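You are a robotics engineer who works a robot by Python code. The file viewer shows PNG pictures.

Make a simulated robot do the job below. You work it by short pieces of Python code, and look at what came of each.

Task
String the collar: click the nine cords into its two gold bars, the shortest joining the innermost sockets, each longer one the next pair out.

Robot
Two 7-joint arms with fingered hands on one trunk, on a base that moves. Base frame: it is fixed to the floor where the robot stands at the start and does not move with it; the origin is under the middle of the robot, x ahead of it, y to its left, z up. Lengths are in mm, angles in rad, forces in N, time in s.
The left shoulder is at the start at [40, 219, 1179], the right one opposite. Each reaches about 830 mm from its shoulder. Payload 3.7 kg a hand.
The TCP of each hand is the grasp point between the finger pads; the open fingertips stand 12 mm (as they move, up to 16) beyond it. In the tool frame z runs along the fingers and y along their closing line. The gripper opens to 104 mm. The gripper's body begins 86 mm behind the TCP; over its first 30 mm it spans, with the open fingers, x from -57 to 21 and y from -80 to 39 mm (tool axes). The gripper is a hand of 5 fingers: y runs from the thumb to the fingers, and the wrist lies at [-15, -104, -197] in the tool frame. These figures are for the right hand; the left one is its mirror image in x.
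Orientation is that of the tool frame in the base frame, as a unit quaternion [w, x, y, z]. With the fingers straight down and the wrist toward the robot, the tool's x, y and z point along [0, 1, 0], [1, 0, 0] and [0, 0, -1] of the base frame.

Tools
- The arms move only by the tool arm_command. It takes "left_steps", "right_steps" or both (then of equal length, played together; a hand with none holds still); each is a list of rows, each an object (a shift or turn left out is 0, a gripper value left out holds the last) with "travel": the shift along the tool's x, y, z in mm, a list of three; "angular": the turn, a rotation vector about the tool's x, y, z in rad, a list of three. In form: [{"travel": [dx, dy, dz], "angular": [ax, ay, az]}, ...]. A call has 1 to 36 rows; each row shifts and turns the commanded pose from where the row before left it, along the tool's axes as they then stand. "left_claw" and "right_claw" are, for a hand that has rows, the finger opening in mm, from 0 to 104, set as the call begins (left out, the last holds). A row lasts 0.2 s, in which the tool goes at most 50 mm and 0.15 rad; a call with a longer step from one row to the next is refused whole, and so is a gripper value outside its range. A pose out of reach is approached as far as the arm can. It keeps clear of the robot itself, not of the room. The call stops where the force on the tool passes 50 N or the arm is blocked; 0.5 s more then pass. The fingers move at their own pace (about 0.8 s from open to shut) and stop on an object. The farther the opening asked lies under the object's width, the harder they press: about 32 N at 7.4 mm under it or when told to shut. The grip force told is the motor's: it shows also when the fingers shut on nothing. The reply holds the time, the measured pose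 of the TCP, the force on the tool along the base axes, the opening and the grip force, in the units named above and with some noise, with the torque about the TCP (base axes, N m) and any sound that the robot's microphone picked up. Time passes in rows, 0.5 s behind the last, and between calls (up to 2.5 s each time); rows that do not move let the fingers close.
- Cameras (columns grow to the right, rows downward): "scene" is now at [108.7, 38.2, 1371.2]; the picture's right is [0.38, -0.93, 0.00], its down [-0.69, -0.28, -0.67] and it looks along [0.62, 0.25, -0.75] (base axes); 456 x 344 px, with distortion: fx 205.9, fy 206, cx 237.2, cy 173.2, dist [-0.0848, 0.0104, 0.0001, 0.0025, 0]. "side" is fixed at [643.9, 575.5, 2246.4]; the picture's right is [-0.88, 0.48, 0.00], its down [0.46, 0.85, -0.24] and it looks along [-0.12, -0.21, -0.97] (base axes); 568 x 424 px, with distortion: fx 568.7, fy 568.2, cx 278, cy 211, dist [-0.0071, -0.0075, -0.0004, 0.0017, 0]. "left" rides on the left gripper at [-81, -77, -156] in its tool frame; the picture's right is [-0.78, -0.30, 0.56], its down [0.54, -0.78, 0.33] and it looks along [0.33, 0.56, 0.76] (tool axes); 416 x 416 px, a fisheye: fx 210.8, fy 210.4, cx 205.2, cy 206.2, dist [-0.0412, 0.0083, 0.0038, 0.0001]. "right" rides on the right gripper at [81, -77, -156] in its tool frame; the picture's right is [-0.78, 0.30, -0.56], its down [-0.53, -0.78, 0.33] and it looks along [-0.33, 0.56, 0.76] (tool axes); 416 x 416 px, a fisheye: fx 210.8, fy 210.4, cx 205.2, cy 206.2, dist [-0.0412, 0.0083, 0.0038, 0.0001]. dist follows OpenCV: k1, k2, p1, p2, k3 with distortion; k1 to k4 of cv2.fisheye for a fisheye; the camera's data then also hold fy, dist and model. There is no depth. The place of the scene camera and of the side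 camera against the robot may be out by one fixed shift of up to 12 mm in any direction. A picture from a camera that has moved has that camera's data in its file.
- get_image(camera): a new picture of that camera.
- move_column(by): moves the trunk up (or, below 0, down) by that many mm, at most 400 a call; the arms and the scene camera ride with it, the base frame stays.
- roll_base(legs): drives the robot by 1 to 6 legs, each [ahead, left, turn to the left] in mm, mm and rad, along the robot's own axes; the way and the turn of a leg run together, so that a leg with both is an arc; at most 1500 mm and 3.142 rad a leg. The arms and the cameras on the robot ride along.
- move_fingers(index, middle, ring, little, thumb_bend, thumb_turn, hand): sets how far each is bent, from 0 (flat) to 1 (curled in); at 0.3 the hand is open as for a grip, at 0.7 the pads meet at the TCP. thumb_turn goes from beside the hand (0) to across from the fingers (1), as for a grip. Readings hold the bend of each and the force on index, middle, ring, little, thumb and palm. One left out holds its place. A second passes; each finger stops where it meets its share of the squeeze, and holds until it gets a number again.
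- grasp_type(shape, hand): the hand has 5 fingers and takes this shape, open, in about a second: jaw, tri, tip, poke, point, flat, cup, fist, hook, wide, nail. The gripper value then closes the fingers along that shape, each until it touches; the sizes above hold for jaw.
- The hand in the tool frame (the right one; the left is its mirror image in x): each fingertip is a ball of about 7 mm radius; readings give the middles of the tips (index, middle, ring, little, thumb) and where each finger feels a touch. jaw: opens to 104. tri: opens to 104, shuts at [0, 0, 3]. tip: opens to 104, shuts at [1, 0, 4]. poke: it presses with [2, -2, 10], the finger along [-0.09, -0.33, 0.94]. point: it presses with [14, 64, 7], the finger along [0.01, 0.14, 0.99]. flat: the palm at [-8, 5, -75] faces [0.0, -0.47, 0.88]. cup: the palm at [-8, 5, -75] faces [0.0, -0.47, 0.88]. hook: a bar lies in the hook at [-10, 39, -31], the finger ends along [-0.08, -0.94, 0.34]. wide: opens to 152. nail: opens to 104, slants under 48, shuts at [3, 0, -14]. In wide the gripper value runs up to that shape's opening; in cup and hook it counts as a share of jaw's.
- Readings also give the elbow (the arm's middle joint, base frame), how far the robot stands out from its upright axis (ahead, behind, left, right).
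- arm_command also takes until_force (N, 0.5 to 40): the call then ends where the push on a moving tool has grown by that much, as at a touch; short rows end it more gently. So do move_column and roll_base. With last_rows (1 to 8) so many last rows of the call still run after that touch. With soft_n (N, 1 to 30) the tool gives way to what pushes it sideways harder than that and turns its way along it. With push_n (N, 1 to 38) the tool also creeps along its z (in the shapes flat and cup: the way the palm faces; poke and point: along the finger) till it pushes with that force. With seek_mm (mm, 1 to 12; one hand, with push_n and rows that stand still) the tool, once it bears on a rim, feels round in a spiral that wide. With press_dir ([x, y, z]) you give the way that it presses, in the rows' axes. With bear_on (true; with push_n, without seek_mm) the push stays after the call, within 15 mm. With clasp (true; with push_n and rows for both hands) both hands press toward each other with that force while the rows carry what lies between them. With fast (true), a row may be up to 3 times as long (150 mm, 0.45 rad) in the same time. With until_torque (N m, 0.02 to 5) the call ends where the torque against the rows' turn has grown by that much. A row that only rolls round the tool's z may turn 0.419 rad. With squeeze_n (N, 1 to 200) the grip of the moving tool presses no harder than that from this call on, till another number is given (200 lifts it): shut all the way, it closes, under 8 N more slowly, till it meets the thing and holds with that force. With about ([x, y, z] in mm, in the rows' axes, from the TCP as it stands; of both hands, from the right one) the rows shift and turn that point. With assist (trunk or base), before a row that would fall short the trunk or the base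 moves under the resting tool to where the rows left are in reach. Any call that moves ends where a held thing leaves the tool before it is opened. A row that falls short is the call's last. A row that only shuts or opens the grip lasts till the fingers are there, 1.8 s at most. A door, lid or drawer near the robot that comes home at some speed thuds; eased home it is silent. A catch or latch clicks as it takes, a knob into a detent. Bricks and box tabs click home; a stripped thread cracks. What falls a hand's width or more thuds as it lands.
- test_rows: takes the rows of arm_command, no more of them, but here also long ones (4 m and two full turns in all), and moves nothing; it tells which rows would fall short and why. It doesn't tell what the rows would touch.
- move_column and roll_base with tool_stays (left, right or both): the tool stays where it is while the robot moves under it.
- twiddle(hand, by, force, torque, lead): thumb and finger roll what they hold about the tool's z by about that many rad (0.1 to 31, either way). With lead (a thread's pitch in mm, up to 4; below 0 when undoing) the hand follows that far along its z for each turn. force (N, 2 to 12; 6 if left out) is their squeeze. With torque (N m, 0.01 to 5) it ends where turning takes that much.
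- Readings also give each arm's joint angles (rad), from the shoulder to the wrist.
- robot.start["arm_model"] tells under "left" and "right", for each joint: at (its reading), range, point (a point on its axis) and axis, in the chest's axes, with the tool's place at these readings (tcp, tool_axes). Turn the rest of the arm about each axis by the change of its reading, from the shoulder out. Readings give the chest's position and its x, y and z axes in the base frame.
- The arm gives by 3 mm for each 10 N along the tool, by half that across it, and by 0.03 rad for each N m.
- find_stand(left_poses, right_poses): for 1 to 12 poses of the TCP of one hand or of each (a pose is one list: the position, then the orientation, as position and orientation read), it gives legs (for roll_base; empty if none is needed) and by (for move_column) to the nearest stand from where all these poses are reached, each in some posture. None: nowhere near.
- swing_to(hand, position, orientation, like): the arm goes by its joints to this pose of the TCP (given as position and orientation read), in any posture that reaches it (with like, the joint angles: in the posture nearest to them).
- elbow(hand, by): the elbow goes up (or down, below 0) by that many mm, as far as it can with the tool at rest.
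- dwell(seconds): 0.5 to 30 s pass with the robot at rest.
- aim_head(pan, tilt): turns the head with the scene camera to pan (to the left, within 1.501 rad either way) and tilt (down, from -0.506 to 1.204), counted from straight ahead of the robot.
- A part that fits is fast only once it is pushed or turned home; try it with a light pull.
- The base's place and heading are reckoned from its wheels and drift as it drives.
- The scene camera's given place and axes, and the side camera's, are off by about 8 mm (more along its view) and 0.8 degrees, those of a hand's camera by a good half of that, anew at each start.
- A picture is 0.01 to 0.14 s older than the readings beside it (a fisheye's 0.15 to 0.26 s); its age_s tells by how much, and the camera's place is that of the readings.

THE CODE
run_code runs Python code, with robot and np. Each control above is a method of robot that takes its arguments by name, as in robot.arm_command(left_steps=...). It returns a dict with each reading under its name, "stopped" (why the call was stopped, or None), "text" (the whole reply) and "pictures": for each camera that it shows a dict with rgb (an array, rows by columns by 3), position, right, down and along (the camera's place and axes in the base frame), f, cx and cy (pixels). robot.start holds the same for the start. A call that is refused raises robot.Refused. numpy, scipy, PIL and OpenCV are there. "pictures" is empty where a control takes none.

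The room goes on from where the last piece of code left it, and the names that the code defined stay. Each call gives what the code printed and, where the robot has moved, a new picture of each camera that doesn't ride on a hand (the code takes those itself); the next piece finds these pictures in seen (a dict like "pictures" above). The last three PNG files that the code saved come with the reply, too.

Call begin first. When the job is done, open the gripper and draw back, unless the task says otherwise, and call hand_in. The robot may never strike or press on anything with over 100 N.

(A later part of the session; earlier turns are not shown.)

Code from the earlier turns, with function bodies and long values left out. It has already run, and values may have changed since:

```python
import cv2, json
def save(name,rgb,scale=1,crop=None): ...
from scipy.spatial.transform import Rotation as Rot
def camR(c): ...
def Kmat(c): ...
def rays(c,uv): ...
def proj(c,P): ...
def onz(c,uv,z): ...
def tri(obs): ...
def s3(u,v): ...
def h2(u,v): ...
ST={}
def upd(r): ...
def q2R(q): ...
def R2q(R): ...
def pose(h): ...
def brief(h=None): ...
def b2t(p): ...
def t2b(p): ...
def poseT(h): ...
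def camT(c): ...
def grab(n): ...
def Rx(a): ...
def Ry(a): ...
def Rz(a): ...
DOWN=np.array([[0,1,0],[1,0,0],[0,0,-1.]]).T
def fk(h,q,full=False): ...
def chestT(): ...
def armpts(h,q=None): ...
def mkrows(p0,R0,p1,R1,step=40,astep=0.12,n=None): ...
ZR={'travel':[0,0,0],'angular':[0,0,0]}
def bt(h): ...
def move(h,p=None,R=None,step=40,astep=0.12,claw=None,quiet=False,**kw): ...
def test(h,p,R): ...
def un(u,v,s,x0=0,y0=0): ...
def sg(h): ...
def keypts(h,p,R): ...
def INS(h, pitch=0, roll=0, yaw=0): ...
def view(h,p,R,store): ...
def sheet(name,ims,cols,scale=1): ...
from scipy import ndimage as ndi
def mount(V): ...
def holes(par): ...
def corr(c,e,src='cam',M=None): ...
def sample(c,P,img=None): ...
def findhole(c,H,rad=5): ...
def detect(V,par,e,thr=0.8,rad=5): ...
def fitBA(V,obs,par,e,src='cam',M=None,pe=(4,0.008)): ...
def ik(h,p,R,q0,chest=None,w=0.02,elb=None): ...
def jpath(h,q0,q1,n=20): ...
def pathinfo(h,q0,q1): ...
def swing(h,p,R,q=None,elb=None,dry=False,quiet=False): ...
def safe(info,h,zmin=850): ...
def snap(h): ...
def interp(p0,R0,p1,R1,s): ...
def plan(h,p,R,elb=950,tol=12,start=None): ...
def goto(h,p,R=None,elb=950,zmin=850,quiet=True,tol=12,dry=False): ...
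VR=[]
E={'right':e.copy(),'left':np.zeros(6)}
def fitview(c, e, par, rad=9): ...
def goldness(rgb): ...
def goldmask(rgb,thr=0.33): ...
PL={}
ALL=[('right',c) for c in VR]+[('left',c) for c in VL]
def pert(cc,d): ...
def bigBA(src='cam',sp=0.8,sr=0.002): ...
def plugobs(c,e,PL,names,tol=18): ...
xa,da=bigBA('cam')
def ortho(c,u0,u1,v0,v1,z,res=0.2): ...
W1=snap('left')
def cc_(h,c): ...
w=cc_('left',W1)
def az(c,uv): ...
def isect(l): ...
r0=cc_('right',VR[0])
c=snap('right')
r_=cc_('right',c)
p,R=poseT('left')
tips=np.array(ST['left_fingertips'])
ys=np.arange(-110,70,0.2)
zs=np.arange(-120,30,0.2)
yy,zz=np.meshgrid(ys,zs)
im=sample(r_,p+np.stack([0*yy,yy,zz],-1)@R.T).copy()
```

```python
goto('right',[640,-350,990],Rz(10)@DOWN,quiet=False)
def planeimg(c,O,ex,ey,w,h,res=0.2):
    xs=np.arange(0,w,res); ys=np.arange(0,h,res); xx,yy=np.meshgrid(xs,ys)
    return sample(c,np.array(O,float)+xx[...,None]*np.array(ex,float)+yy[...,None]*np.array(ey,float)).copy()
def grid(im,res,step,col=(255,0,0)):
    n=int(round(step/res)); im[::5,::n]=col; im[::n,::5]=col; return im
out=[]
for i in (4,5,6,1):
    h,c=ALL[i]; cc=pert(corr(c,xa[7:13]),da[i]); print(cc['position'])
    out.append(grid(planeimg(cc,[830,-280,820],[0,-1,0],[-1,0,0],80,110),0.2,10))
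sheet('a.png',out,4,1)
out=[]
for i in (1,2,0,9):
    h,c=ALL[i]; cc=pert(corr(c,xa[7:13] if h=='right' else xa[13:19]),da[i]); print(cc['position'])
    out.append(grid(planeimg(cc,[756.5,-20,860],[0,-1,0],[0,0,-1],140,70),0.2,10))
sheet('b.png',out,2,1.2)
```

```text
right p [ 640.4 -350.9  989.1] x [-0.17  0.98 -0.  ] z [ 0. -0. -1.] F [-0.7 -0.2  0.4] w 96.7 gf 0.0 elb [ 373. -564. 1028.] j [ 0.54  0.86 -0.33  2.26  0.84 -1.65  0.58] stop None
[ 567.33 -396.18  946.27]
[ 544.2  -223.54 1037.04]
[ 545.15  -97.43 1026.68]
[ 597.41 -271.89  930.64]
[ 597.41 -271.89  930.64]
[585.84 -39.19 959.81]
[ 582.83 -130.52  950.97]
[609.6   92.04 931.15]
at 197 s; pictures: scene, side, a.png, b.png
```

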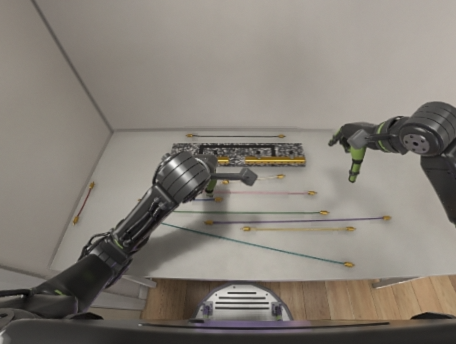

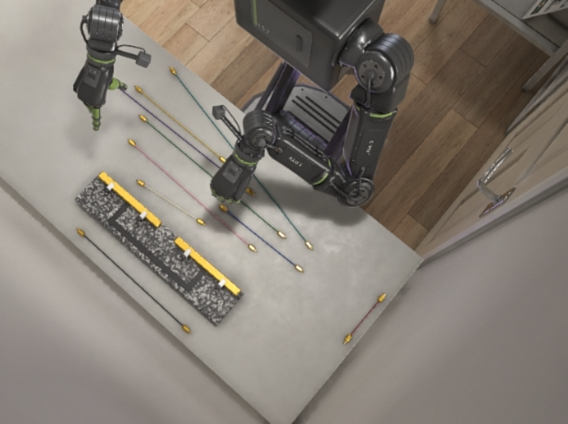

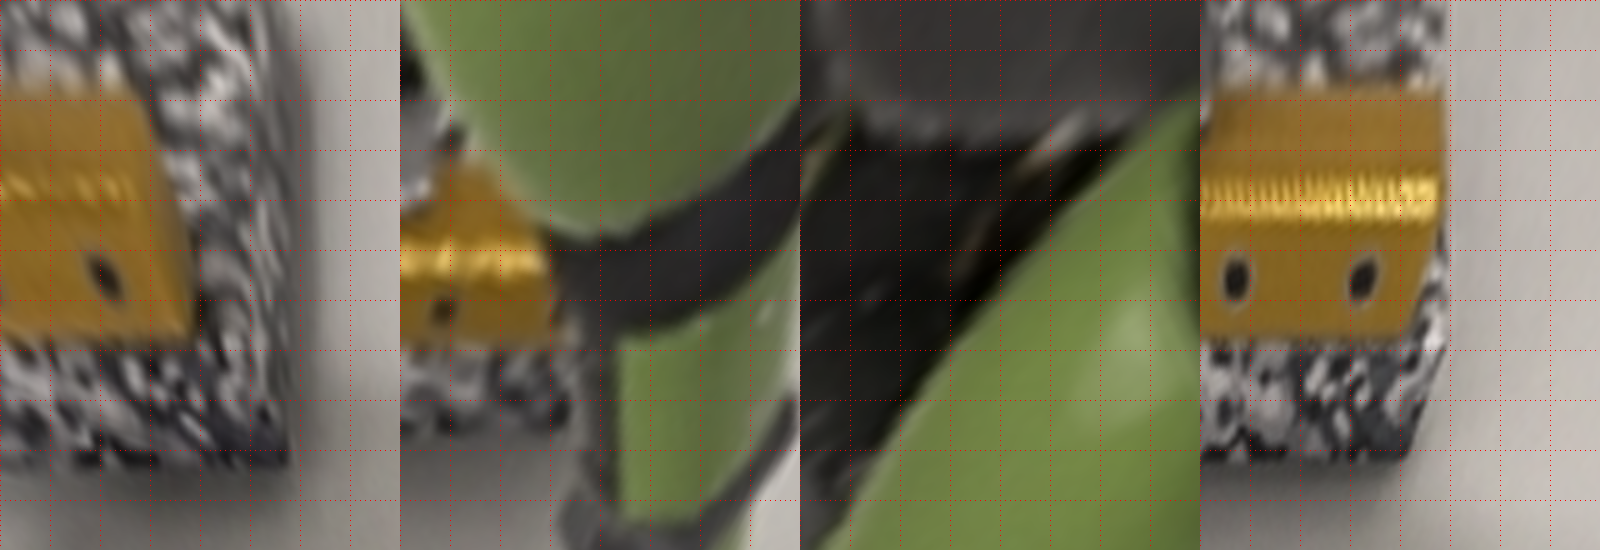

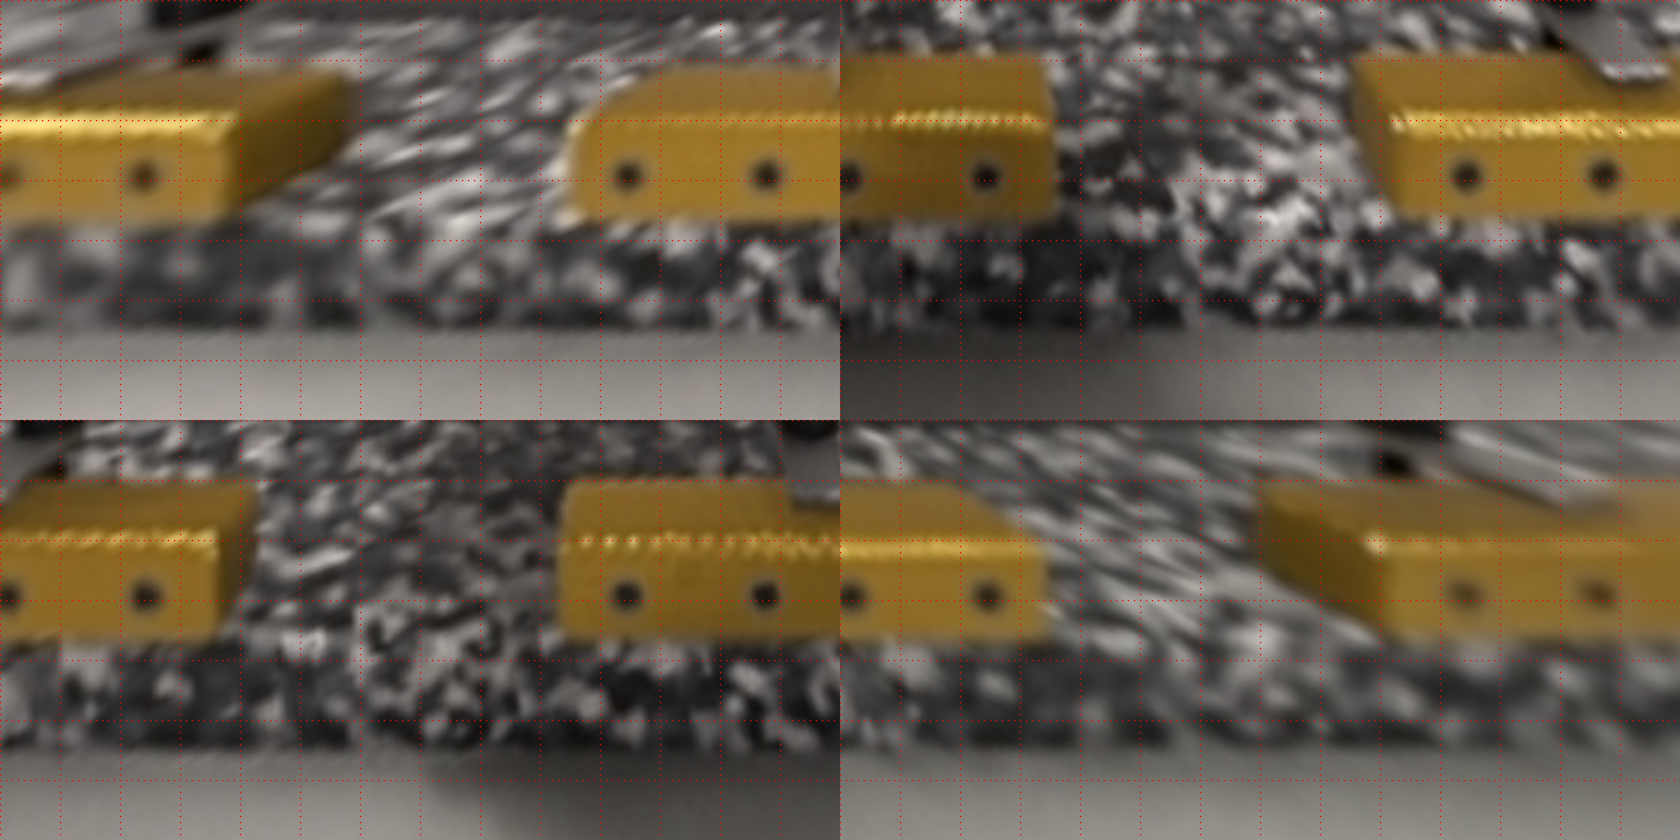

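```python
Rred=INS('left',-10,16,180); print(Rred.round(2))
for p,R in [([680,200,900],Rz(40)@DOWN),([680,385,870],Rred),([680,428,812],Rred)]:
    for el in (930,970):
        q,er,pts=ik('left',p,R,ST['left_joint angles'],elb=el); print(q.round(2),round(er,1),pts[3],pts[5])
move('left',[680,200,900],Rz(40)@DOWN)
```

```text
[[-0.98 -0.    0.17]
 [ 0.05  0.96  0.27]
 [-0.17  0.28 -0.95]]
[ 0.34  0.38 -0.16  2.01 -0.04 -1.85  0.81] 0.0 [363.22 225.69 930.17] [ 590.31  144.26 1097.3 ]
[ 0.42  0.62 -0.38  2.01  0.18 -1.83  1.08] 0.0 [368.75 288.61 969.95] [ 590.3   144.26 1097.29]
[ 0.31  0.41 -0.    1.66 -0.52 -1.7   1.39] 0.0 [353.37 235.06 930.29] [ 630.97  231.66 1025.46]
[ 0.35  0.66 -0.28  1.66 -0.24 -1.8   1.65] 0.0 [350.89 299.61 969.97] [ 630.96  231.66 1025.45]
[ 0.27  0.44  0.03  1.47 -0.48 -1.49  1.48] 0.0 [341.42 244.37 930.31] [630.97 274.65 967.46]
[ 0.31  0.68 -0.28  1.47 -0.21 -1.58  1.73] 0.0 [339.12 305.63 969.97] [630.95 274.65 967.45]
left p [682.  201.3 897.3] x [-0.64  0.77  0.  ] z [-0. -0. -1.] F [-0.3  0.6  0.1] w 23.8 gf 0.0 elb [365. 273. 954.] j [ 0.39  0.54 -0.3   2.    0.1  -1.84  0.99] stop None
at 202 s; pictures: scene, side
```

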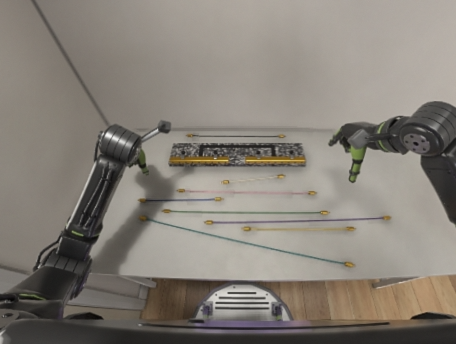

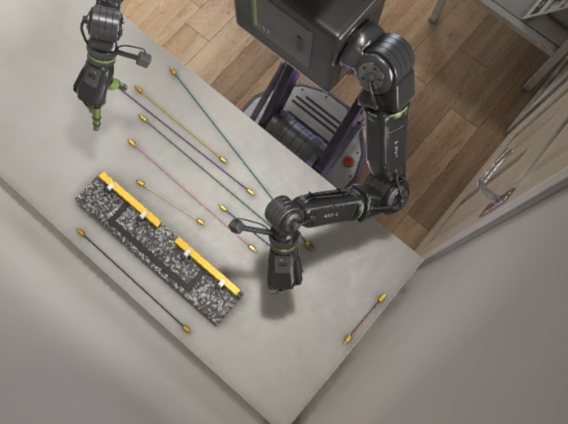

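```python
CMD={}
def sync(h): CMD[h]=poseT(h)
sync('left');sync('right')
def mv(h,p=None,R=None,step=40,astep=0.12,claw=None,quiet=False,n=None,tail=0,**kw):
    p0,R0=CMD[h]
    p1=p0 if p is None else np.array(p,float); R1=R0 if R is None else R
    rows=mkrows(p0,R0,p1,R1,step,astep,n)+[ZR]*tail
    while rows:
        a={h+'_steps':rows[:36]}; rows=rows[36:]
        if claw is not None: a[h+'_claw']=claw
        r=upd(robot.arm_command(**a,**kw))
        if r['stopped']: break
    pm,Rm=poseT(h)
    if r['stopped'] or np.linalg.norm(pm-p1)>7 or 'push_n' in kw: sync(h); 
    else: CMD[h]=(p1,R1)
    if not quiet or r['stopped']: bt(h); print('   err',(pm-p1).round(1),(Rot.from_matrix(Rm@R1.T).as_rotvec()*1000).round(0),extra(r))
    return r
def extra(r):
    std={'t','robot x, y, heading','stands out','chest position','chest axes','head pan, tilt','trunk travel left (down, up)','stopped','text','pictures'}
    return {k:v for k,v in r.items() if k not in std and not k.startswith('left_') and not k.startswith('right_')}
mv('left',[680,300,885],Rz(70)@DOWN)
mv('left',[680,380,870],Rred)
c=snap('left'); save('a.png',c['rgb'],2.5); W2=c
```

```text
left p [680.3 298.  885.3] x [-0.94  0.34 -0.01] z [ 0.   -0.01 -1.  ] F [ 0.2  0.1 -0.6] w 23.8 gf 0.0 elb [369. 276. 956.] j [ 0.42  0.55 -0.18  1.8  -0.03 -1.94  1.23] stop None
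   err [ 0.3 -2.   0.3] [-6. -4.  0.] {"left joints allow a turn about the tool's z of": [4.363, -0.175]}
left p [680.3 380.6 870.6] x [-0.98  0.05 -0.17] z [ 0.17  0.26 -0.95] F [ 0.1 -0.3 -0.1] w 23.8 gf 0.1 elb [349. 282. 951.] j [ 0.34  0.57 -0.19  1.69 -0.33 -1.8   1.55] stop None
   err [0.3 0.6 0.6] [-6.  0. -5.] {"left joints allow a turn about the tool's z of": [4.712, -2.443]}
at 207 s; pictures: scene, side, a.png
```

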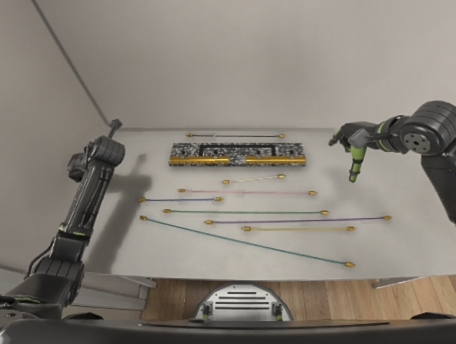

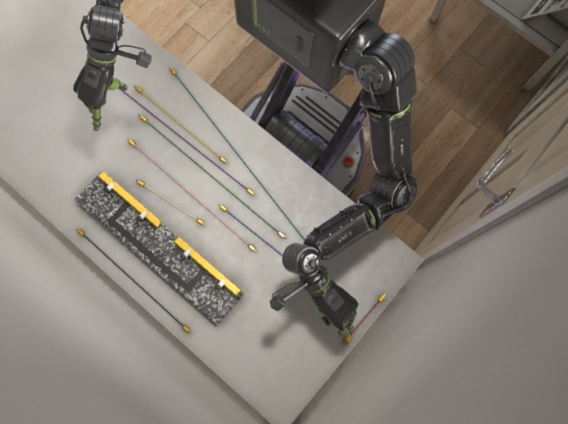

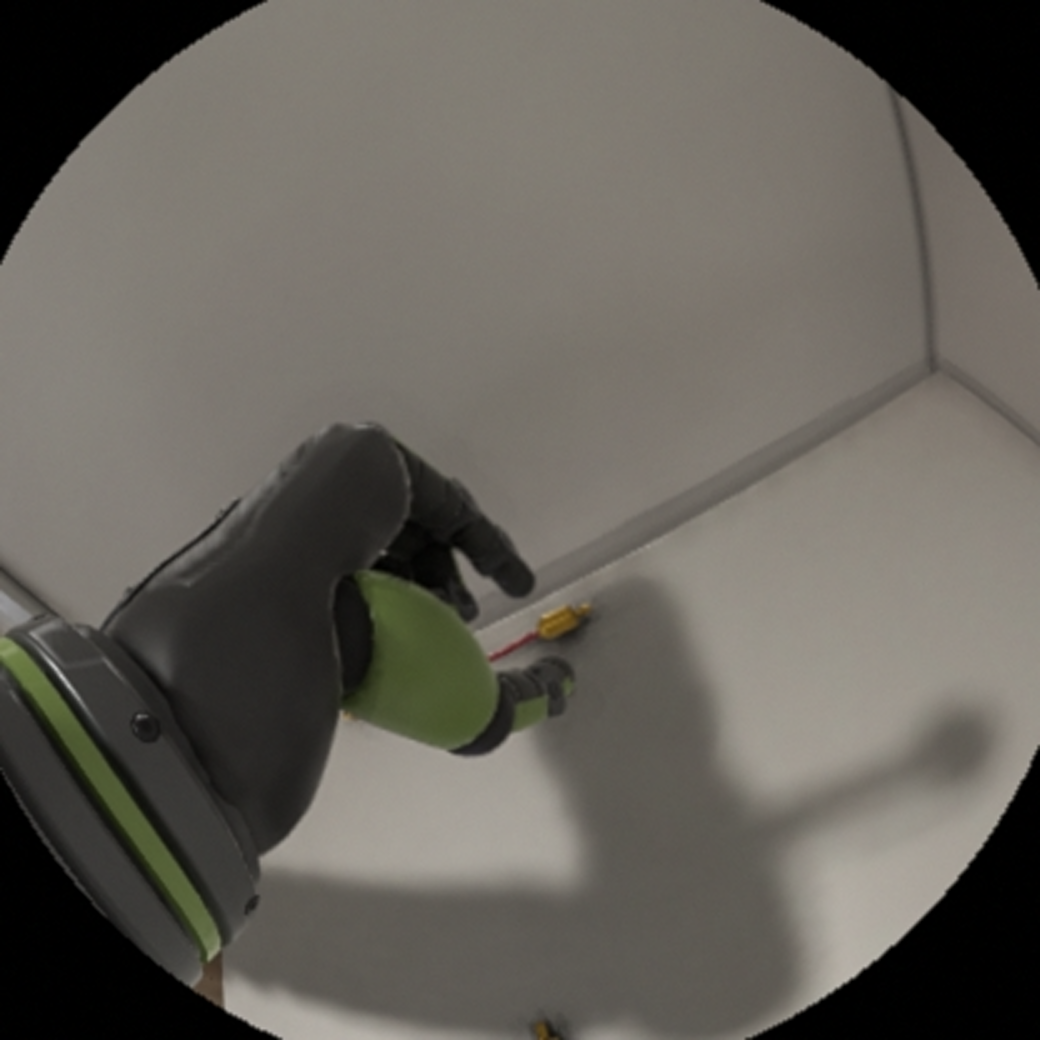

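```python
PG=dict(R=6.1,L=16.2,T=4.0,Rt=3.6,pin=9.0,rp=1.75)
def axes_from(a,up):
    a=a/np.linalg.norm(a); s=np.cross(up,a); s/=np.linalg.norm(s); return a,s,np.cross(a,s)
def plugparts(F,a,up,G=PG):
    # F: centre of the body's front face; a: pin direction; up: normal of the flat it lay on
    a,s,n=axes_from(a,up); t=np.radians(np.arange(6)*60); ring=np.cos(t)[:,None]*s+np.sin(t)[:,None]*n
    t2=np.radians(np.arange(12)*30); r2=np.cos(t2)[:,None]*s+np.sin(t2)[:,None]*n
    body=np.vstack([F+ring*G['R'],F-a*G['L']+ring*G['R'],F-a*(G['L']+G['T'])+ring*G['Rt']])
    pin=np.vstack([F+r2*G['rp'],F+a*(G['pin']-1.3)+r2*G['rp'],F+a*G['pin']+r2*0.6])
    return body,pin
SS=8
def rendersil(c,parts,box):
    x0,y0,x1,y1=box; m=np.zeros(((y1-y0)*SS,(x1-x0)*SS),np.uint8)
    for P in parts:
        uv=(proj(c,P)-[x0,y0]+0.5)*SS-0.5
        hull=cv2.convexHull(np.round(uv*16).astype(np.int32)); cv2.fillConvexPoly(m,hull,255,cv2.LINE_AA,4)
    m=cv2.erode(m,np.ones((2,2),np.uint8)) if False else m
    return ndi.gaussian_filter(cv2.resize(m.astype(np.float32)/255,(x1-x0,y1-y0),interpolation=cv2.INTER_AREA),0.6)
def goldprob(rgb):
    f=rgb.astype(np.float32); g=goldness(rgb); hue=(f[...,1]-f[...,2])/(f[...,0]-f[...,2]+1e-3)
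    return np.clip((g-0.12)/0.38,0,1)*np.clip((hue-0.25)/0.15,0,1)*np.clip((1.05-hue)/0.15,0,1)
def boxof(c,P,m=24):
    uv=proj(c,P)[0]; x,y=int(uv[0]),int(uv[1]); return (max(0,x-m),max(0,y-m),min(416,x+m),min(416,y+m))
ZT=800.5; ZP=805.8
def fitplug(c,P0,yaw0,z=None,m=24):
    # plug lying on the table; P0: body middle; returns front-face centre and yaw (deg)
    z=ZP if z is None else z
    box=boxof(c,np.r_[P0[:2],z],m); G=goldprob(c['rgb'])[box[1]:box[3],box[0]:box[2]]
    def mk(x):
        a=np.array([np.cos(x[2]/15),np.sin(x[2]/15),0]); return np.r_[x[:2],z]+a*8,a
    def res(x):
        F,a=mk(x); return (rendersil(c,plugparts(F,a,np.array([0,0,1.])),box)-G).ravel()
    x=np.r_[P0[:2],np.radians(yaw0)*15]
    for it in range(25):
        r=res(x); J=np.stack([(res(x+d)-res(x-d))/0.6 for d in np.eye(3)*0.3],1)
        dx=-np.linalg.solve(J.T@J+0.05*np.eye(3),J.T@r); x=x+np.clip(dx,-2,2)
        if np.abs(dx).max()<0.02: break
    F,a=mk(x); return F,np.degrees(x[2]/15),float((res(x)**2).sum()/max(G.sum(),1))
def overlay(c,plugs=(),pts=(),ctr=None,m=30,sc=8,circ=()):
    box=boxof(c,ctr,m); x0,y0,x1,y1=box
    im=np.zeros((2*m*sc,2*m*sc,3),np.uint8); t=cv2.resize(c['rgb'][y0:y1,x0:x1],None,fx=sc,fy=sc,interpolation=cv2.INTER_CUBIC); im[:t.shape[0],:t.shape[1]]=t
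    f=lambda P:((proj(c,P)-[x0,y0]+0.5)*sc-0.5)
    for F,a,up in plugs:
        for P in plugparts(F,a,up): cv2.polylines(im,[cv2.convexHull(np.round(f(P)).astype(np.int32))],True,(0,255,255),1,cv2.LINE_AA)
    for P in pts:
        q=f(P)[0]; cv2.drawMarker(im,(int(round(q[0])),int(round(q[1]))),(255,0,255),cv2.MARKER_CROSS,9,1)
    for P,rad in circ:
        q=f(P)[0]; cv2.circle(im,(int(round(q[0])),int(round(q[1]))),int(rad*c['f']/np.linalg.norm(P-c['position'])*sc),(0,255,0),1,cv2.LINE_AA)
    return im
def yv(y): return np.array([np.cos(np.radians(y)),np.sin(np.radians(y)),0])
UP=np.array([0,0,1.])
def tipsT(h):
    p,R=poseT(h); t=np.array(ST[h+'_fingertips']); return p+t[[0,4]]@R.T
w=cc_('left',W2); P0=onz(w,[un(560,622,2.5)],ZP)[0]; print(P0)
F,y,cost=fitplug(w,P0,0); print(F,y,cost)
print('edge',onz(w,[un(480,630,2.5),un(650,547,2.5),un(935,372,2.5)],800.5))
o=[overlay(w,[(F,yv(y),UP)],ctr=F,m=40,sc=6,circ=[(t,7) for t in tipsT('left')])]
for (i,nm,y0) in [(1,'creamR',-80),(2,'blueR',-90),(8,'creamL',95)]:
    h,c=ALL[i]; cc=pert(corr(c,xa[7:13] if h=='right' else xa[13:19]),da[i]); F2,y2,co=fitplug(cc,PL[nm],y0); print(nm,F2,y2,co)
    o.append(overlay(cc,[(F2,yv(y2),UP)],ctr=F2,m=30,sc=8))
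sheet('a.png',o,2,1.3)
```

```text
[675.99 426.81 805.8 ]
[683.88 426.6  805.8 ] -1.3723556953215064 0.05733390524983406
edge [[628.85 451.06 800.5 ]
 [733.44 447.31 800.5 ]
 [947.36 447.92 800.5 ]]
creamR [ 716.54 -243.1   805.8 ] -83.5839823858417 0.13115178048610687
blueR [626.45 -34.69 805.8 ] -87.51649374035912 0.09874880313873291
creamL [689.75 -37.96 805.8 ] 96.96870863135955 0.04236447066068649
at 207 s; pictures: a.png
```

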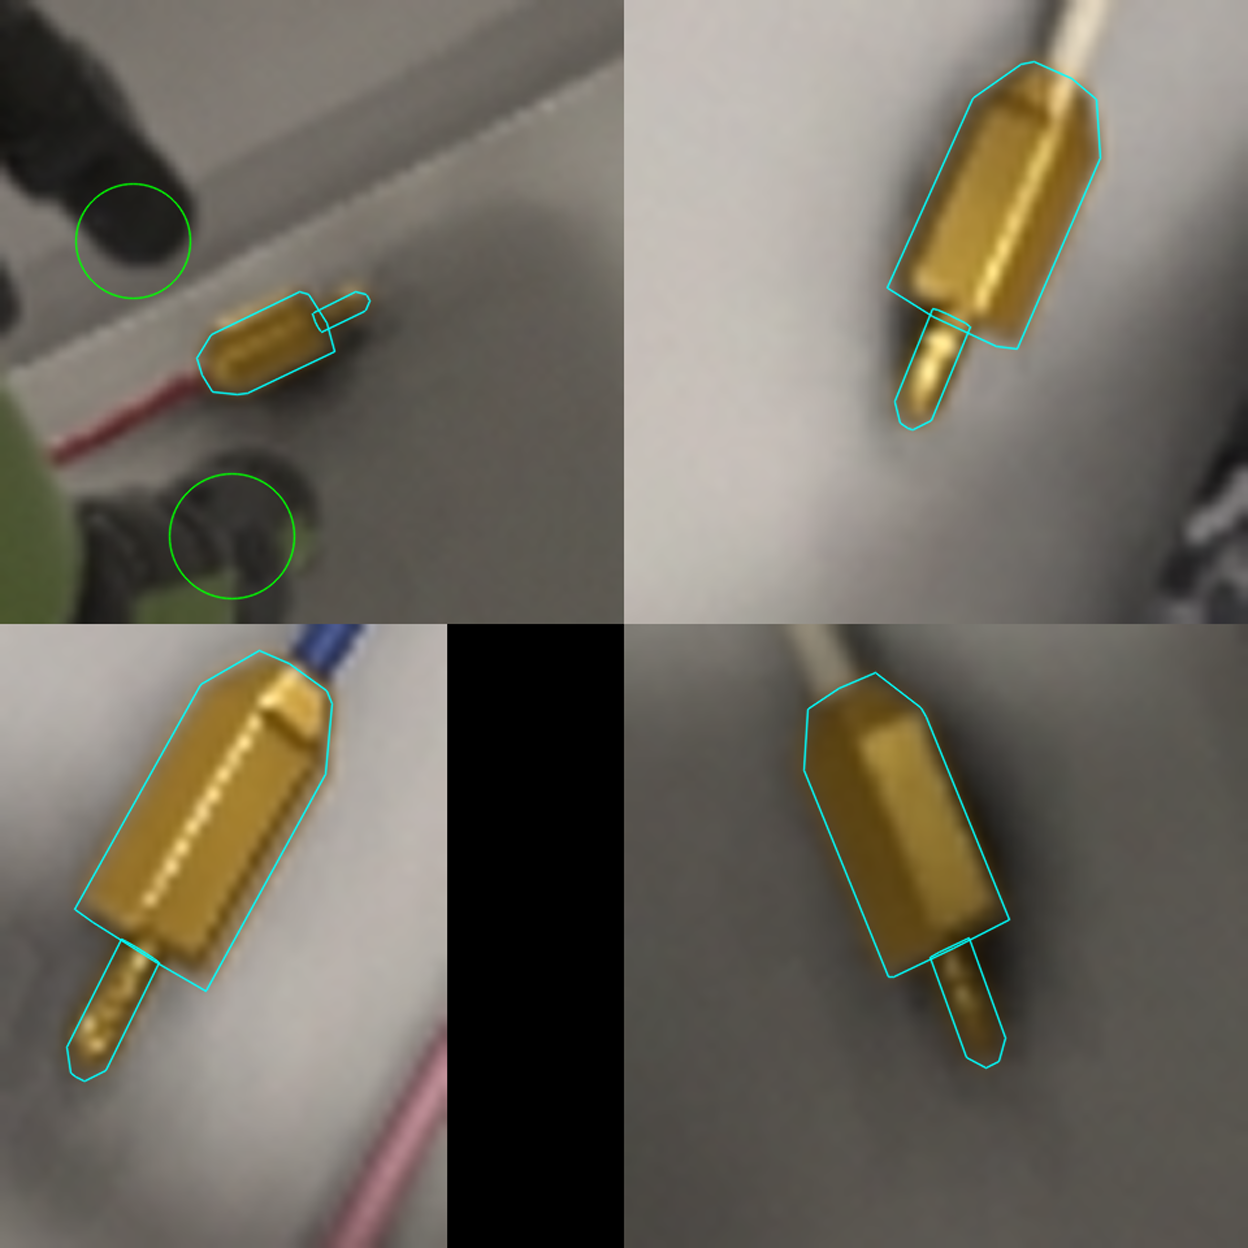

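```python
mv('left',[680,360,880],INS('left',-10,27,180))
upd(robot.grasp_type(shape='poke',hand='left')); print(ST['left_fingertips'],ST['left_bend'],ST['left_width'])
c=snap('left'); w=cc_('left',c); save('a.png',c['rgb'],2.5); bt('left')
```

```text
left p [680.7 359.8 881.2] x [-0.98  0.08 -0.16] z [ 0.18  0.45 -0.88] F [-0.2  0.1  0. ] w 23.8 gf 0.1 elb [358. 271. 949.] j [ 0.35  0.55 -0.34  1.69 -0.55 -1.86  1.6 ] stop None
   err [ 0.7 -0.2  1.2] [ 1. -2. -2.] {"left joints allow a turn about the tool's z of": [5.236, -2.269]}
[[-1.9, 3.9, 3.5], [8.9, -3.3, -43.3], [24.5, -7.5, -49.8], [38.2, -8.4, -56.1], [-11.7, -1.1, -37.4]] [0.68, 0.91, 0.92, 0.92, 1.0, 0.94] 0.0
left p [680.6 359.8 881. ] x [-0.98  0.08 -0.16] z [ 0.18  0.45 -0.88] F [-1.  -0.5  0.4] w 0.0 gf 0.1 elb [358. 271. 949.] j [ 0.35  0.55 -0.34  1.69 -0.54 -1.86  1.6 ] stop None
at 212 s; pictures: scene, side, a.png
```

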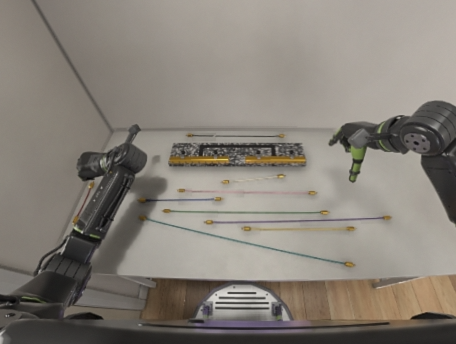

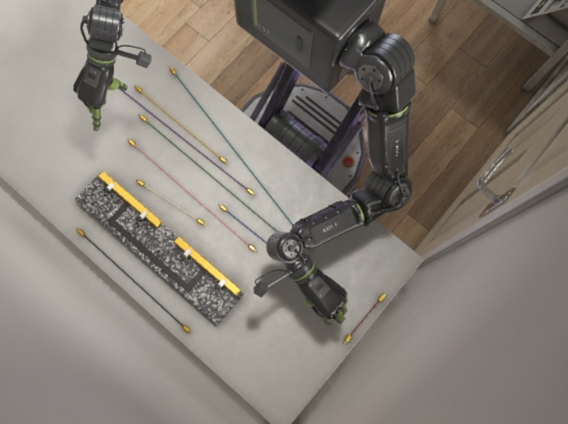

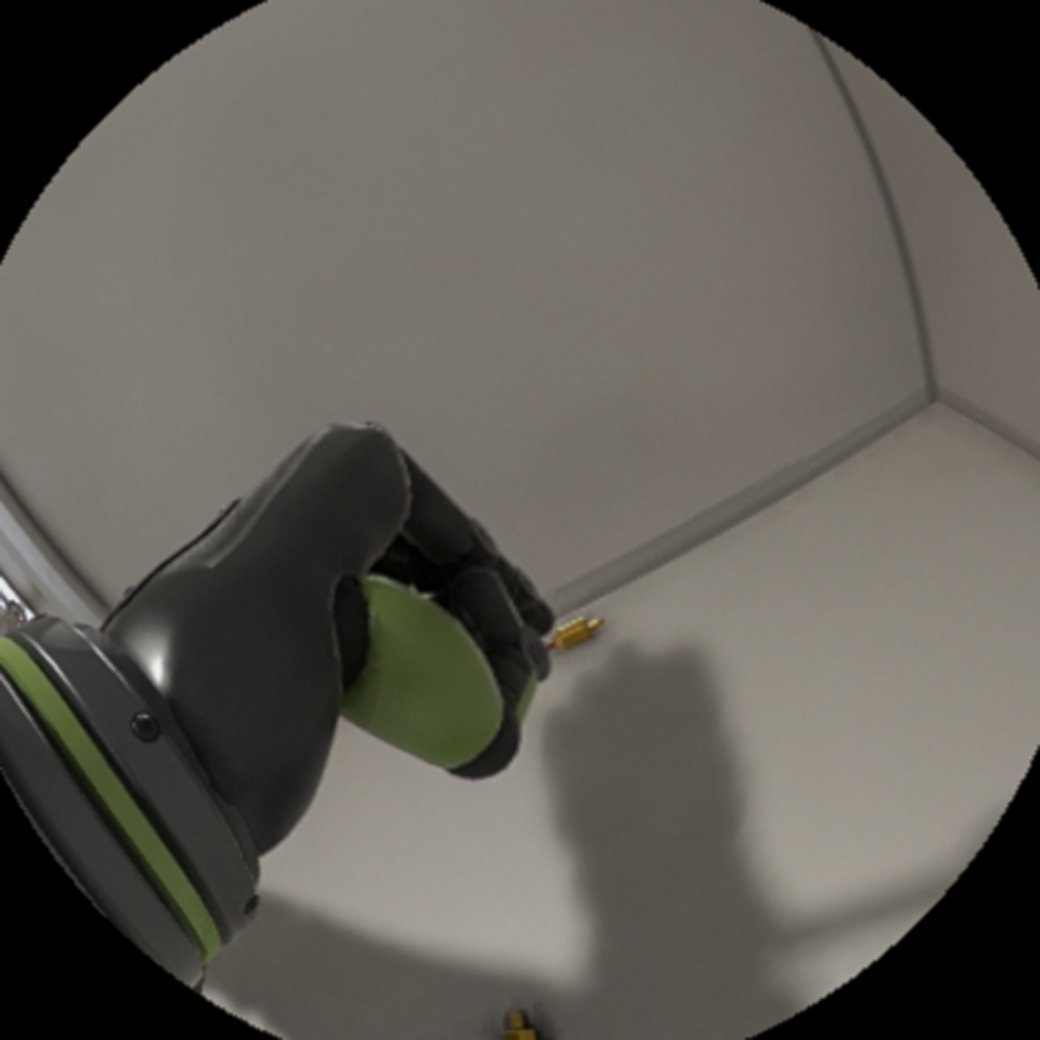

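```python
Rk=INS('left',-10,27,180); tipk=np.array([-1.9,3.9,3.5])
def ballto(P,**kw): return mv('left',np.array(P,float)-Rk@tipk,Rk,**kw)
ballto([674,418,835])
ballto([674,442.5,828],until_force=2.5,step=5)
c=snap('left'); w=cc_('left',c); F,y,cost=fitplug(w,[676,426.7],0); print(F,y,cost,tipsT('left'))
save('a.png',overlay(w,[(F,yv(y),UP)],ctr=F,m=50,sc=7,circ=[(t,7) for t in tipsT('left')]))
```

```text
left p [671.6 414.5 835.6] x [-0.98  0.08 -0.16] z [ 0.18  0.44 -0.88] F [-0.9 -0.8  0. ] w 0.0 gf 0.1 elb [332. 288. 951.] j [ 0.27  0.61 -0.29  1.57 -0.48 -1.68  1.7 ] stop None
   err [ 0.1  1.4 -0.4] [-3. -1. -2.] {"left joints allow a turn about the tool's z of": [1.92, -2.269]}
left p [671.7 435.7 830. ] x [-0.98  0.08 -0.16] z [ 0.18  0.45 -0.88] F [-0.2  0.8  0.7] w 0.0 gf 0.1 elb [330. 296. 955.] j [ 0.26  0.63 -0.26  1.52 -0.46 -1.61  1.7 ] stop None
   err [ 0.1 -1.9  1. ] [ 0. -5. -3.] {"left joints allow a turn about the tool's z of": [1.745, -2.094]}
[684.8  425.52 805.8 ] -1.6499284698357806 0.04099580645561218 [[673.92 437.16 827.34]
 [670.35 414.22 865.68]]
at 218 s; pictures: scene, side, a.png
```

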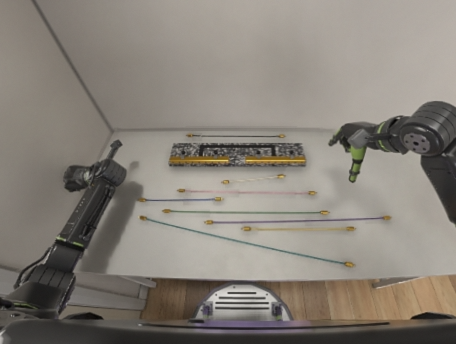

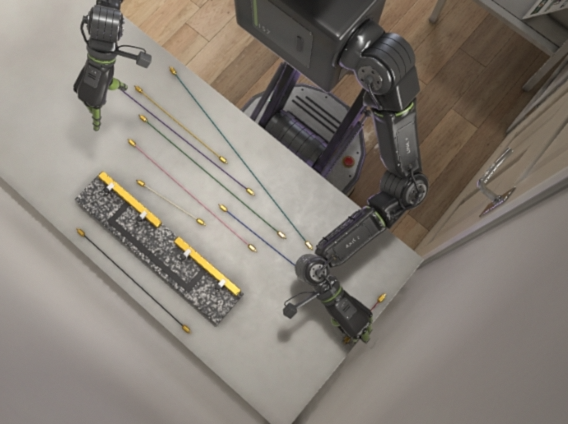

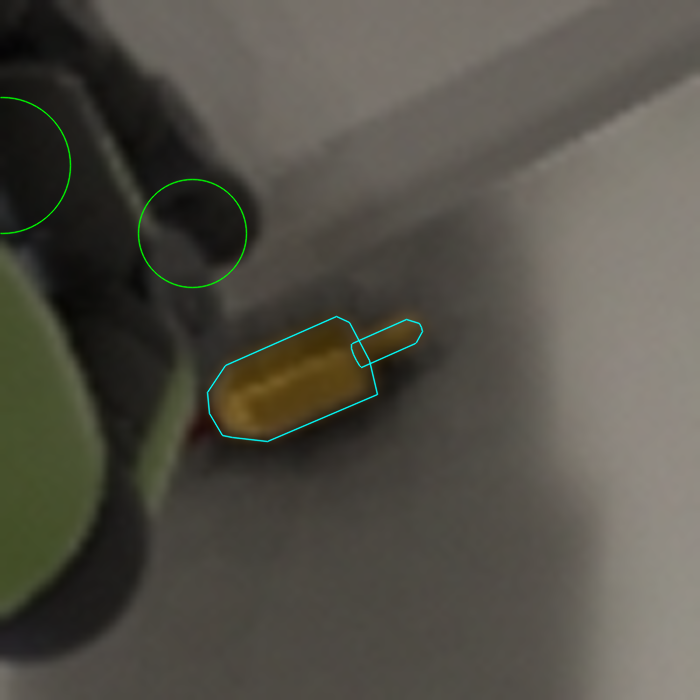

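```python
print(ST['left_fingertips'])
p=CMD['left'][0]
mv('left',p+[1,3,-8],until_force=2.5,step=3); print(tipsT('left')[0])
r=mv('left',CMD['left'][0]+[0,0,-16],until_force=2,step=1.5); print(tipsT('left')[0]); print(r['text'])
c=snap('left'); w=cc_('left',c)
save('a.png',overlay(w,[(F,yv(y),UP)],ctr=F,m=50,sc=7,circ=[(t,7) for t in tipsT('left')]))
```

```text
[[-1.8, 0.1, 3.3], [7.6, -4.0, -46.5], [24.6, -7.6, -55.1], [36.3, -9.0, -61.8], [-6.2, -2.9, -41.2]]
left p [673.9 439.5 822. ] x [-0.98  0.08 -0.16] z [ 0.18  0.45 -0.88] F [ 0.6 -0.2  0.3] w 0.0 gf 0.1 elb [332. 295. 950.] j [ 0.26  0.63 -0.27  1.48 -0.47 -1.59  1.72] stop None
   err [ 1.4 -1.1  1. ] [ 1. -3. -2.] {"left joints allow a turn about the tool's z of": [1.745, -2.094]}
[676.27 440.96 819.44]
left p [672.7 438.5 807.4] x [-0.98  0.08 -0.16] z [ 0.18  0.45 -0.88] F [-0.1 -0.3  1.6] w 0.0 gf 0.2 elb [332. 290. 951.] j [ 0.26  0.61 -0.27  1.44 -0.48 -1.56  1.74] stop stopped in row 11 (left hand): the force on the tool changed by as much as was asked; the commanded pose now lies on the row's line, as far along as the tool got
   err [ 0.1 -2.1  2.4] [-1. -2.  1.] {"left joints allow a turn about the tool's z of": [1.745, -1.92], 'stopped in row 11 (left hand)': "the force on the tool changed by as much as was asked; the commanded pose now lies on the row's line, as far along as the tool got"}
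[675.78 438.95 804.59]
t: 223.7
left_position: [466.6, 653.5, 807.4]
left_orientation: [0.041, -0.16, 0.955, 0.244]
left_contact_force: [0.0, -0.3, 1.6]
left_ft_torque: [-0.01, 0.03, -0.01]
left_width: 0.0
left_finger_force: 0.2
left_shape: poke
left_bend: [0.71, 0.93, 0.95, 0.96, 1.0, 1.0]
left_finger forces: [1.4, 0.0, 0.0, 0.0, 0.1, 0.0]
left_fingertips: [[-2.6, -0.9, 3.2], [7.6, -4.0, -46.5], [24.6, -7.6, -55.1], [36.3, -9.0, -61.8], [-6.2, -2.9, -41.2]]
left_touch: [[-1.7, -2.5, 8.1], -, -, -, -]
left_joint angles: [0.26, 0.609, -0.272, 1.443, -0.483, -1.559, 1.745]
left_elbow: [203.6, 391.6, 951.3]
right_position: [723.1, -91.9, 989.6]
right_orientation: [0.001, 0.489, 0.872, -0.001]
right_contact_force: [-0.5, -0.3, -0.5]
right_ft_torque: [0.0, -0.01, 0.01]
right_width: 96.7
right_finger_force: 0.0
right_shape: tip
right_bend: [0.31, 0.93, 0.95, 0.96, 0.34, 0.97]
right_finger forces: [0.1, 0.0, 0.1, 0.0, 0.1, 0.0]
right_fingertips: [[0.0, 57.1, 2.6], [-8.6, -4.5, -46.6], [-25.4, -7.6, -55.2], [-35.9, -8.0, -62.9], [-0.3, -59.3, 1.6]]
right_joint angles: [0.545, 0.859, -0.333, 2.257, 0.838, -1.653, 0.578]
right_elbow: [550.6, -386.0, 1026.8]
left joints allow a turn about the tool's z of: [1.745, -1.92]
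trunk travel left (down, up): [-436.0, 36.0]
robot x, y, heading: [229.7, -28.1, 0.373]
stands out: [501.0, 318.0, 574.0, 534.0]
chest position: [231.9, -23.1, 1198.0]
chest axes: [[0.9308, 0.3655, -0.0014], [-0.3655, 0.9308, -0.0002], [0.0012, 0.0007, 1.0]]
head pan, tilt: [-0.002, 0.951]
stopped in row 11 (left hand): the force on the tool changed by as much as was asked; the commanded pose now lies on the row's line, as far along as the tool got
at 224 s; pictures: scene, side, a.png
```

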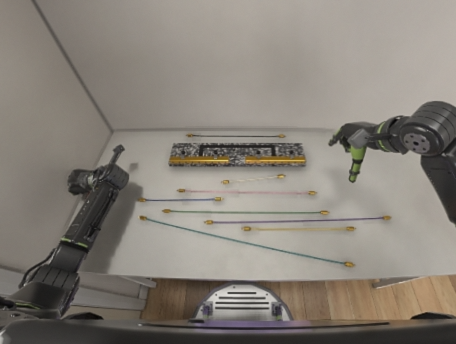

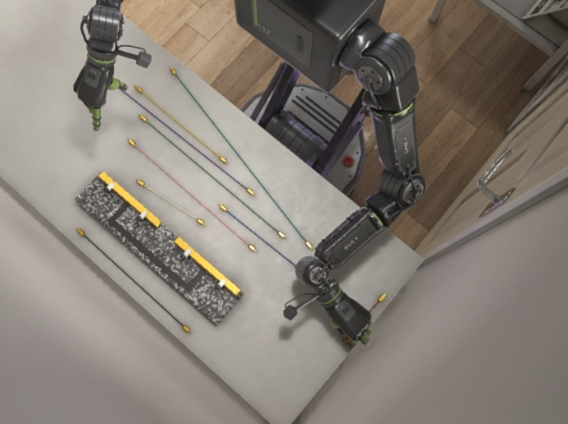

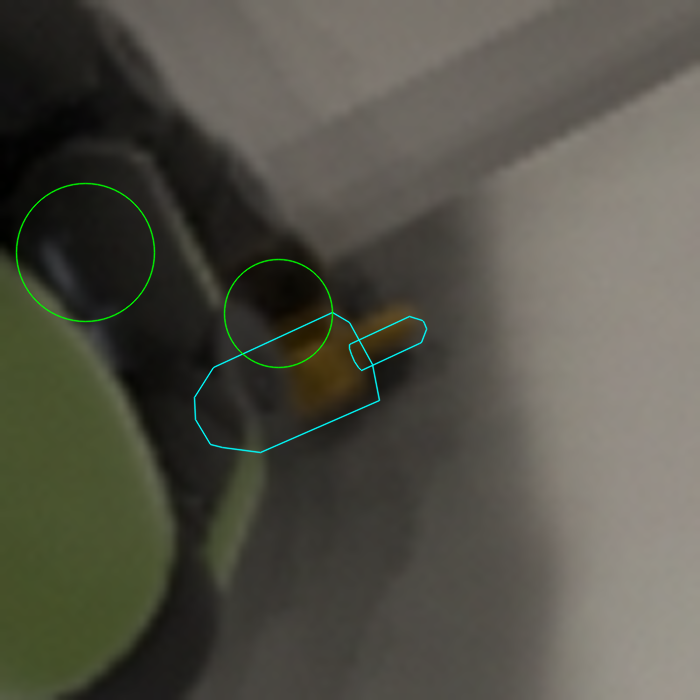

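```python
def extra(r):
    std={'t','robot x, y, heading','stands out','chest position','chest axes','head pan, tilt','trunk travel left (down, up)','stopped','text','pictures'}
    o={k:v for k,v in r.items() if k not in std and not k.startswith('left') and not k.startswith('right') and not k.startswith('stopped')}
    return o
mv('left',CMD['left'][0]+[0,0,1.2])
r=mv('left',CMD['left'][0]+[-3,-36,0],step=3,until_force=6); print(r.get('left_touch'))
mv('left',CMD['left'][0]+[0,3,25],step=10)
mv('left',[670,350,870])
c=snap('left'); w=cc_('left',c); save('a.png',c['rgb'],2.5)
```

```text
left p [674.  438.7 809. ] x [-0.98  0.08 -0.16] z [ 0.18  0.45 -0.88] F [ 0.5 -0.3  0.1] w 0.0 gf 0.1 elb [331. 294. 947.] j [ 0.26  0.61 -0.27  1.44 -0.48 -1.56  1.74] stop None
   err [1.4 0.2 0.4] [ 0.  1. -4.] {}
left p [669.3 401.8 809.6] x [-0.98  0.08 -0.16] z [ 0.18  0.45 -0.88] F [-0.1  0.2 -0.7] w 0.0 gf 0.1 elb [327. 276. 942.] j [ 0.25  0.56 -0.3   1.52 -0.53 -1.64  1.74] stop None
   err [-0.3 -0.7  1. ] [ 0.  1. -4.] {}
None
left p [670.2 404.5 833.3] x [-0.98  0.08 -0.16] z [ 0.18  0.44 -0.88] F [ 0.6 -0.3  0.2] w 0.0 gf 0.1 elb [334. 281. 944.] j [ 0.26  0.58 -0.28  1.58 -0.52 -1.68  1.68] stop None
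   err [ 0.5 -1.  -0.3] [-3. -3. -3.] {}
left p [670.3 350.3 869. ] x [-0.98  0.08 -0.16] z [ 0.18  0.45 -0.88] F [-0.1 -0.5  0.1] w 0.0 gf 0.1 elb [348. 266. 941.] j [ 0.3   0.53 -0.34  1.71 -0.57 -1.87  1.62] stop None
   err [ 0.3  0.3 -1. ] [ 2. -1. -5.] {}
at 233 s; pictures: scene, side, a.png
```

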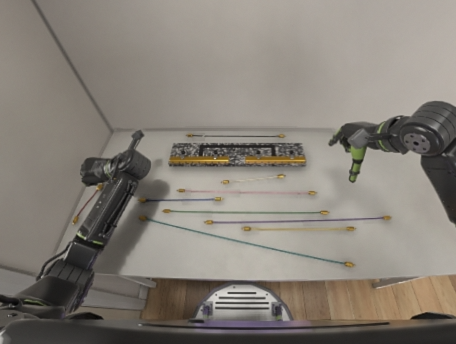

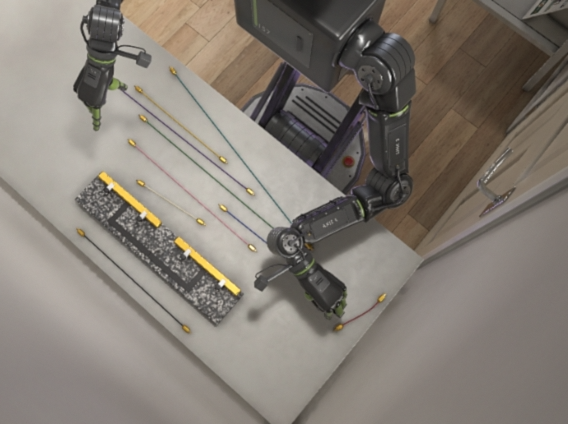

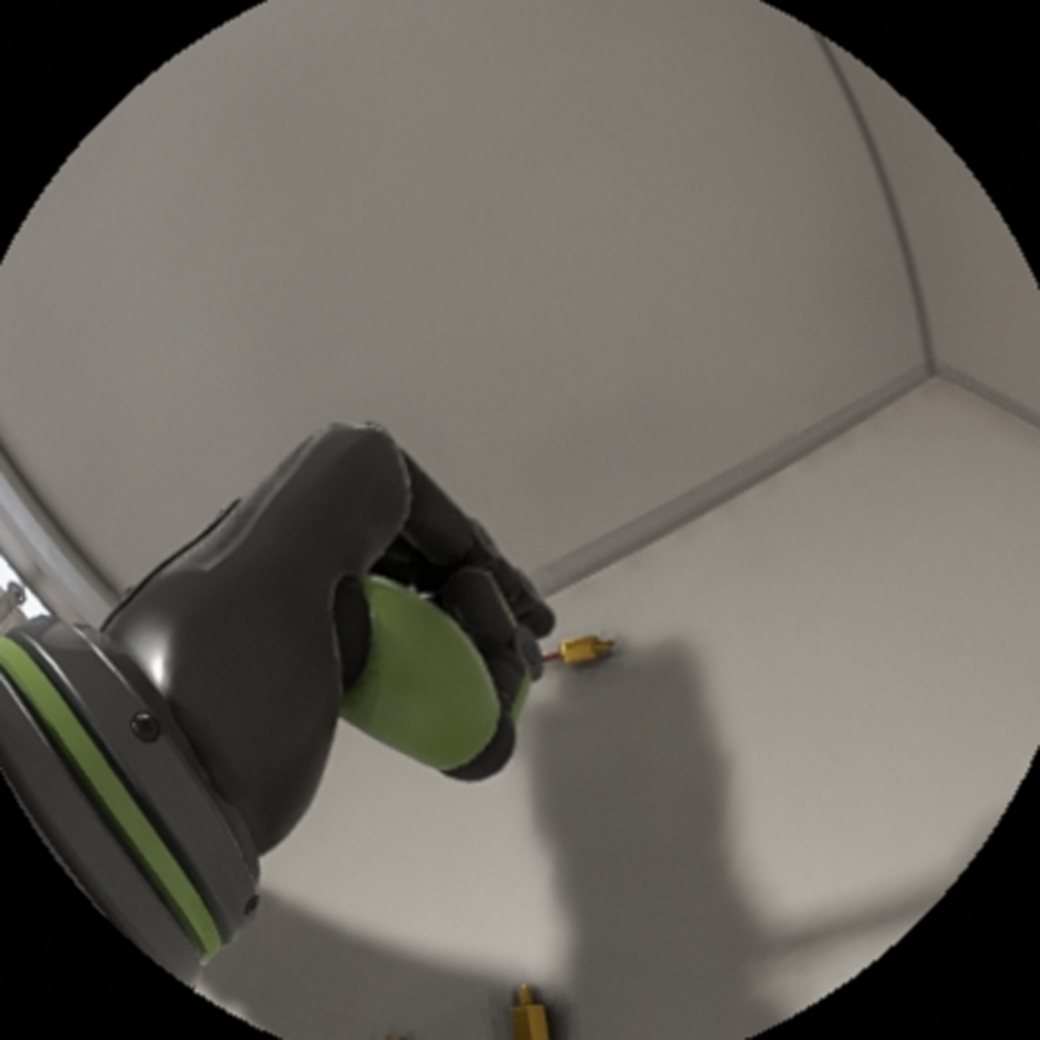

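```python
P0=onz(w,[un(582,650,2.5)],ZP)[0]; F,y,cost=fitplug(w,P0,-20); print(F,y,cost)
mv('left',[660,330,880],INS('left',-10,0,180+y))
upd(robot.grasp_type(shape='tip',hand='left'))
Rg=INS('left',-10,0,180+y); M=F-8*yv(y)
mv('left',np.r_[M[:2],840]-Rg@[0,0,3.5],Rg,claw=26,tail=2)
c=snap('left'); w=cc_('left',c); F,y,cost=fitplug(w,M,y); print(F,y,cost,tipsT('left'),ST['left_fingertips'])
save('a.png',overlay(w,[(F,yv(y),UP)],ctr=F,m=50,sc=7,circ=[(t,7) for t in tipsT('left')]))
```

```text
[677.51 391.55 805.8 ] -21.352572387031557 0.12035195529460907
left p [659.1 332.6 881.6] x [-0.92  0.36 -0.18] z [ 0.16 -0.06 -0.98] F [-0.   0.4  0. ] w 0.0 gf 0.1 elb [311. 304. 954.] j [ 0.19  0.65  0.    1.94  0.1  -1.74  1.29] stop None
   err [-0.9  2.6  1.6] [-0. -2. -4.] {}
left p [668.2 394.5 844.7] x [-0.92  0.36 -0.17] z [ 0.16 -0.06 -0.98] F [-0.4 -0.3  0.5] w 30.3 gf 20.3 elb [302. 315. 962.] j [ 0.15  0.69  0.08  1.74  0.15 -1.51  1.22] stop None
   err [-1.3 -0.2  1.3] [ 0.  0. -2.] {}
[681.5  390.55 805.8 ] -12.69061907717255 0.8447326421737671 [[676.46 410.62 841.04]
 [662.47 377.23 841.5 ]] [[-1.0, 18.2, 4.0], [8.0, -3.7, -47.3], [25.0, -7.0, -55.7], [37.4, -7.4, -62.2], [-0.3, -18.0, 3.4]]
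at 240 s; pictures: scene, side, a.png
```

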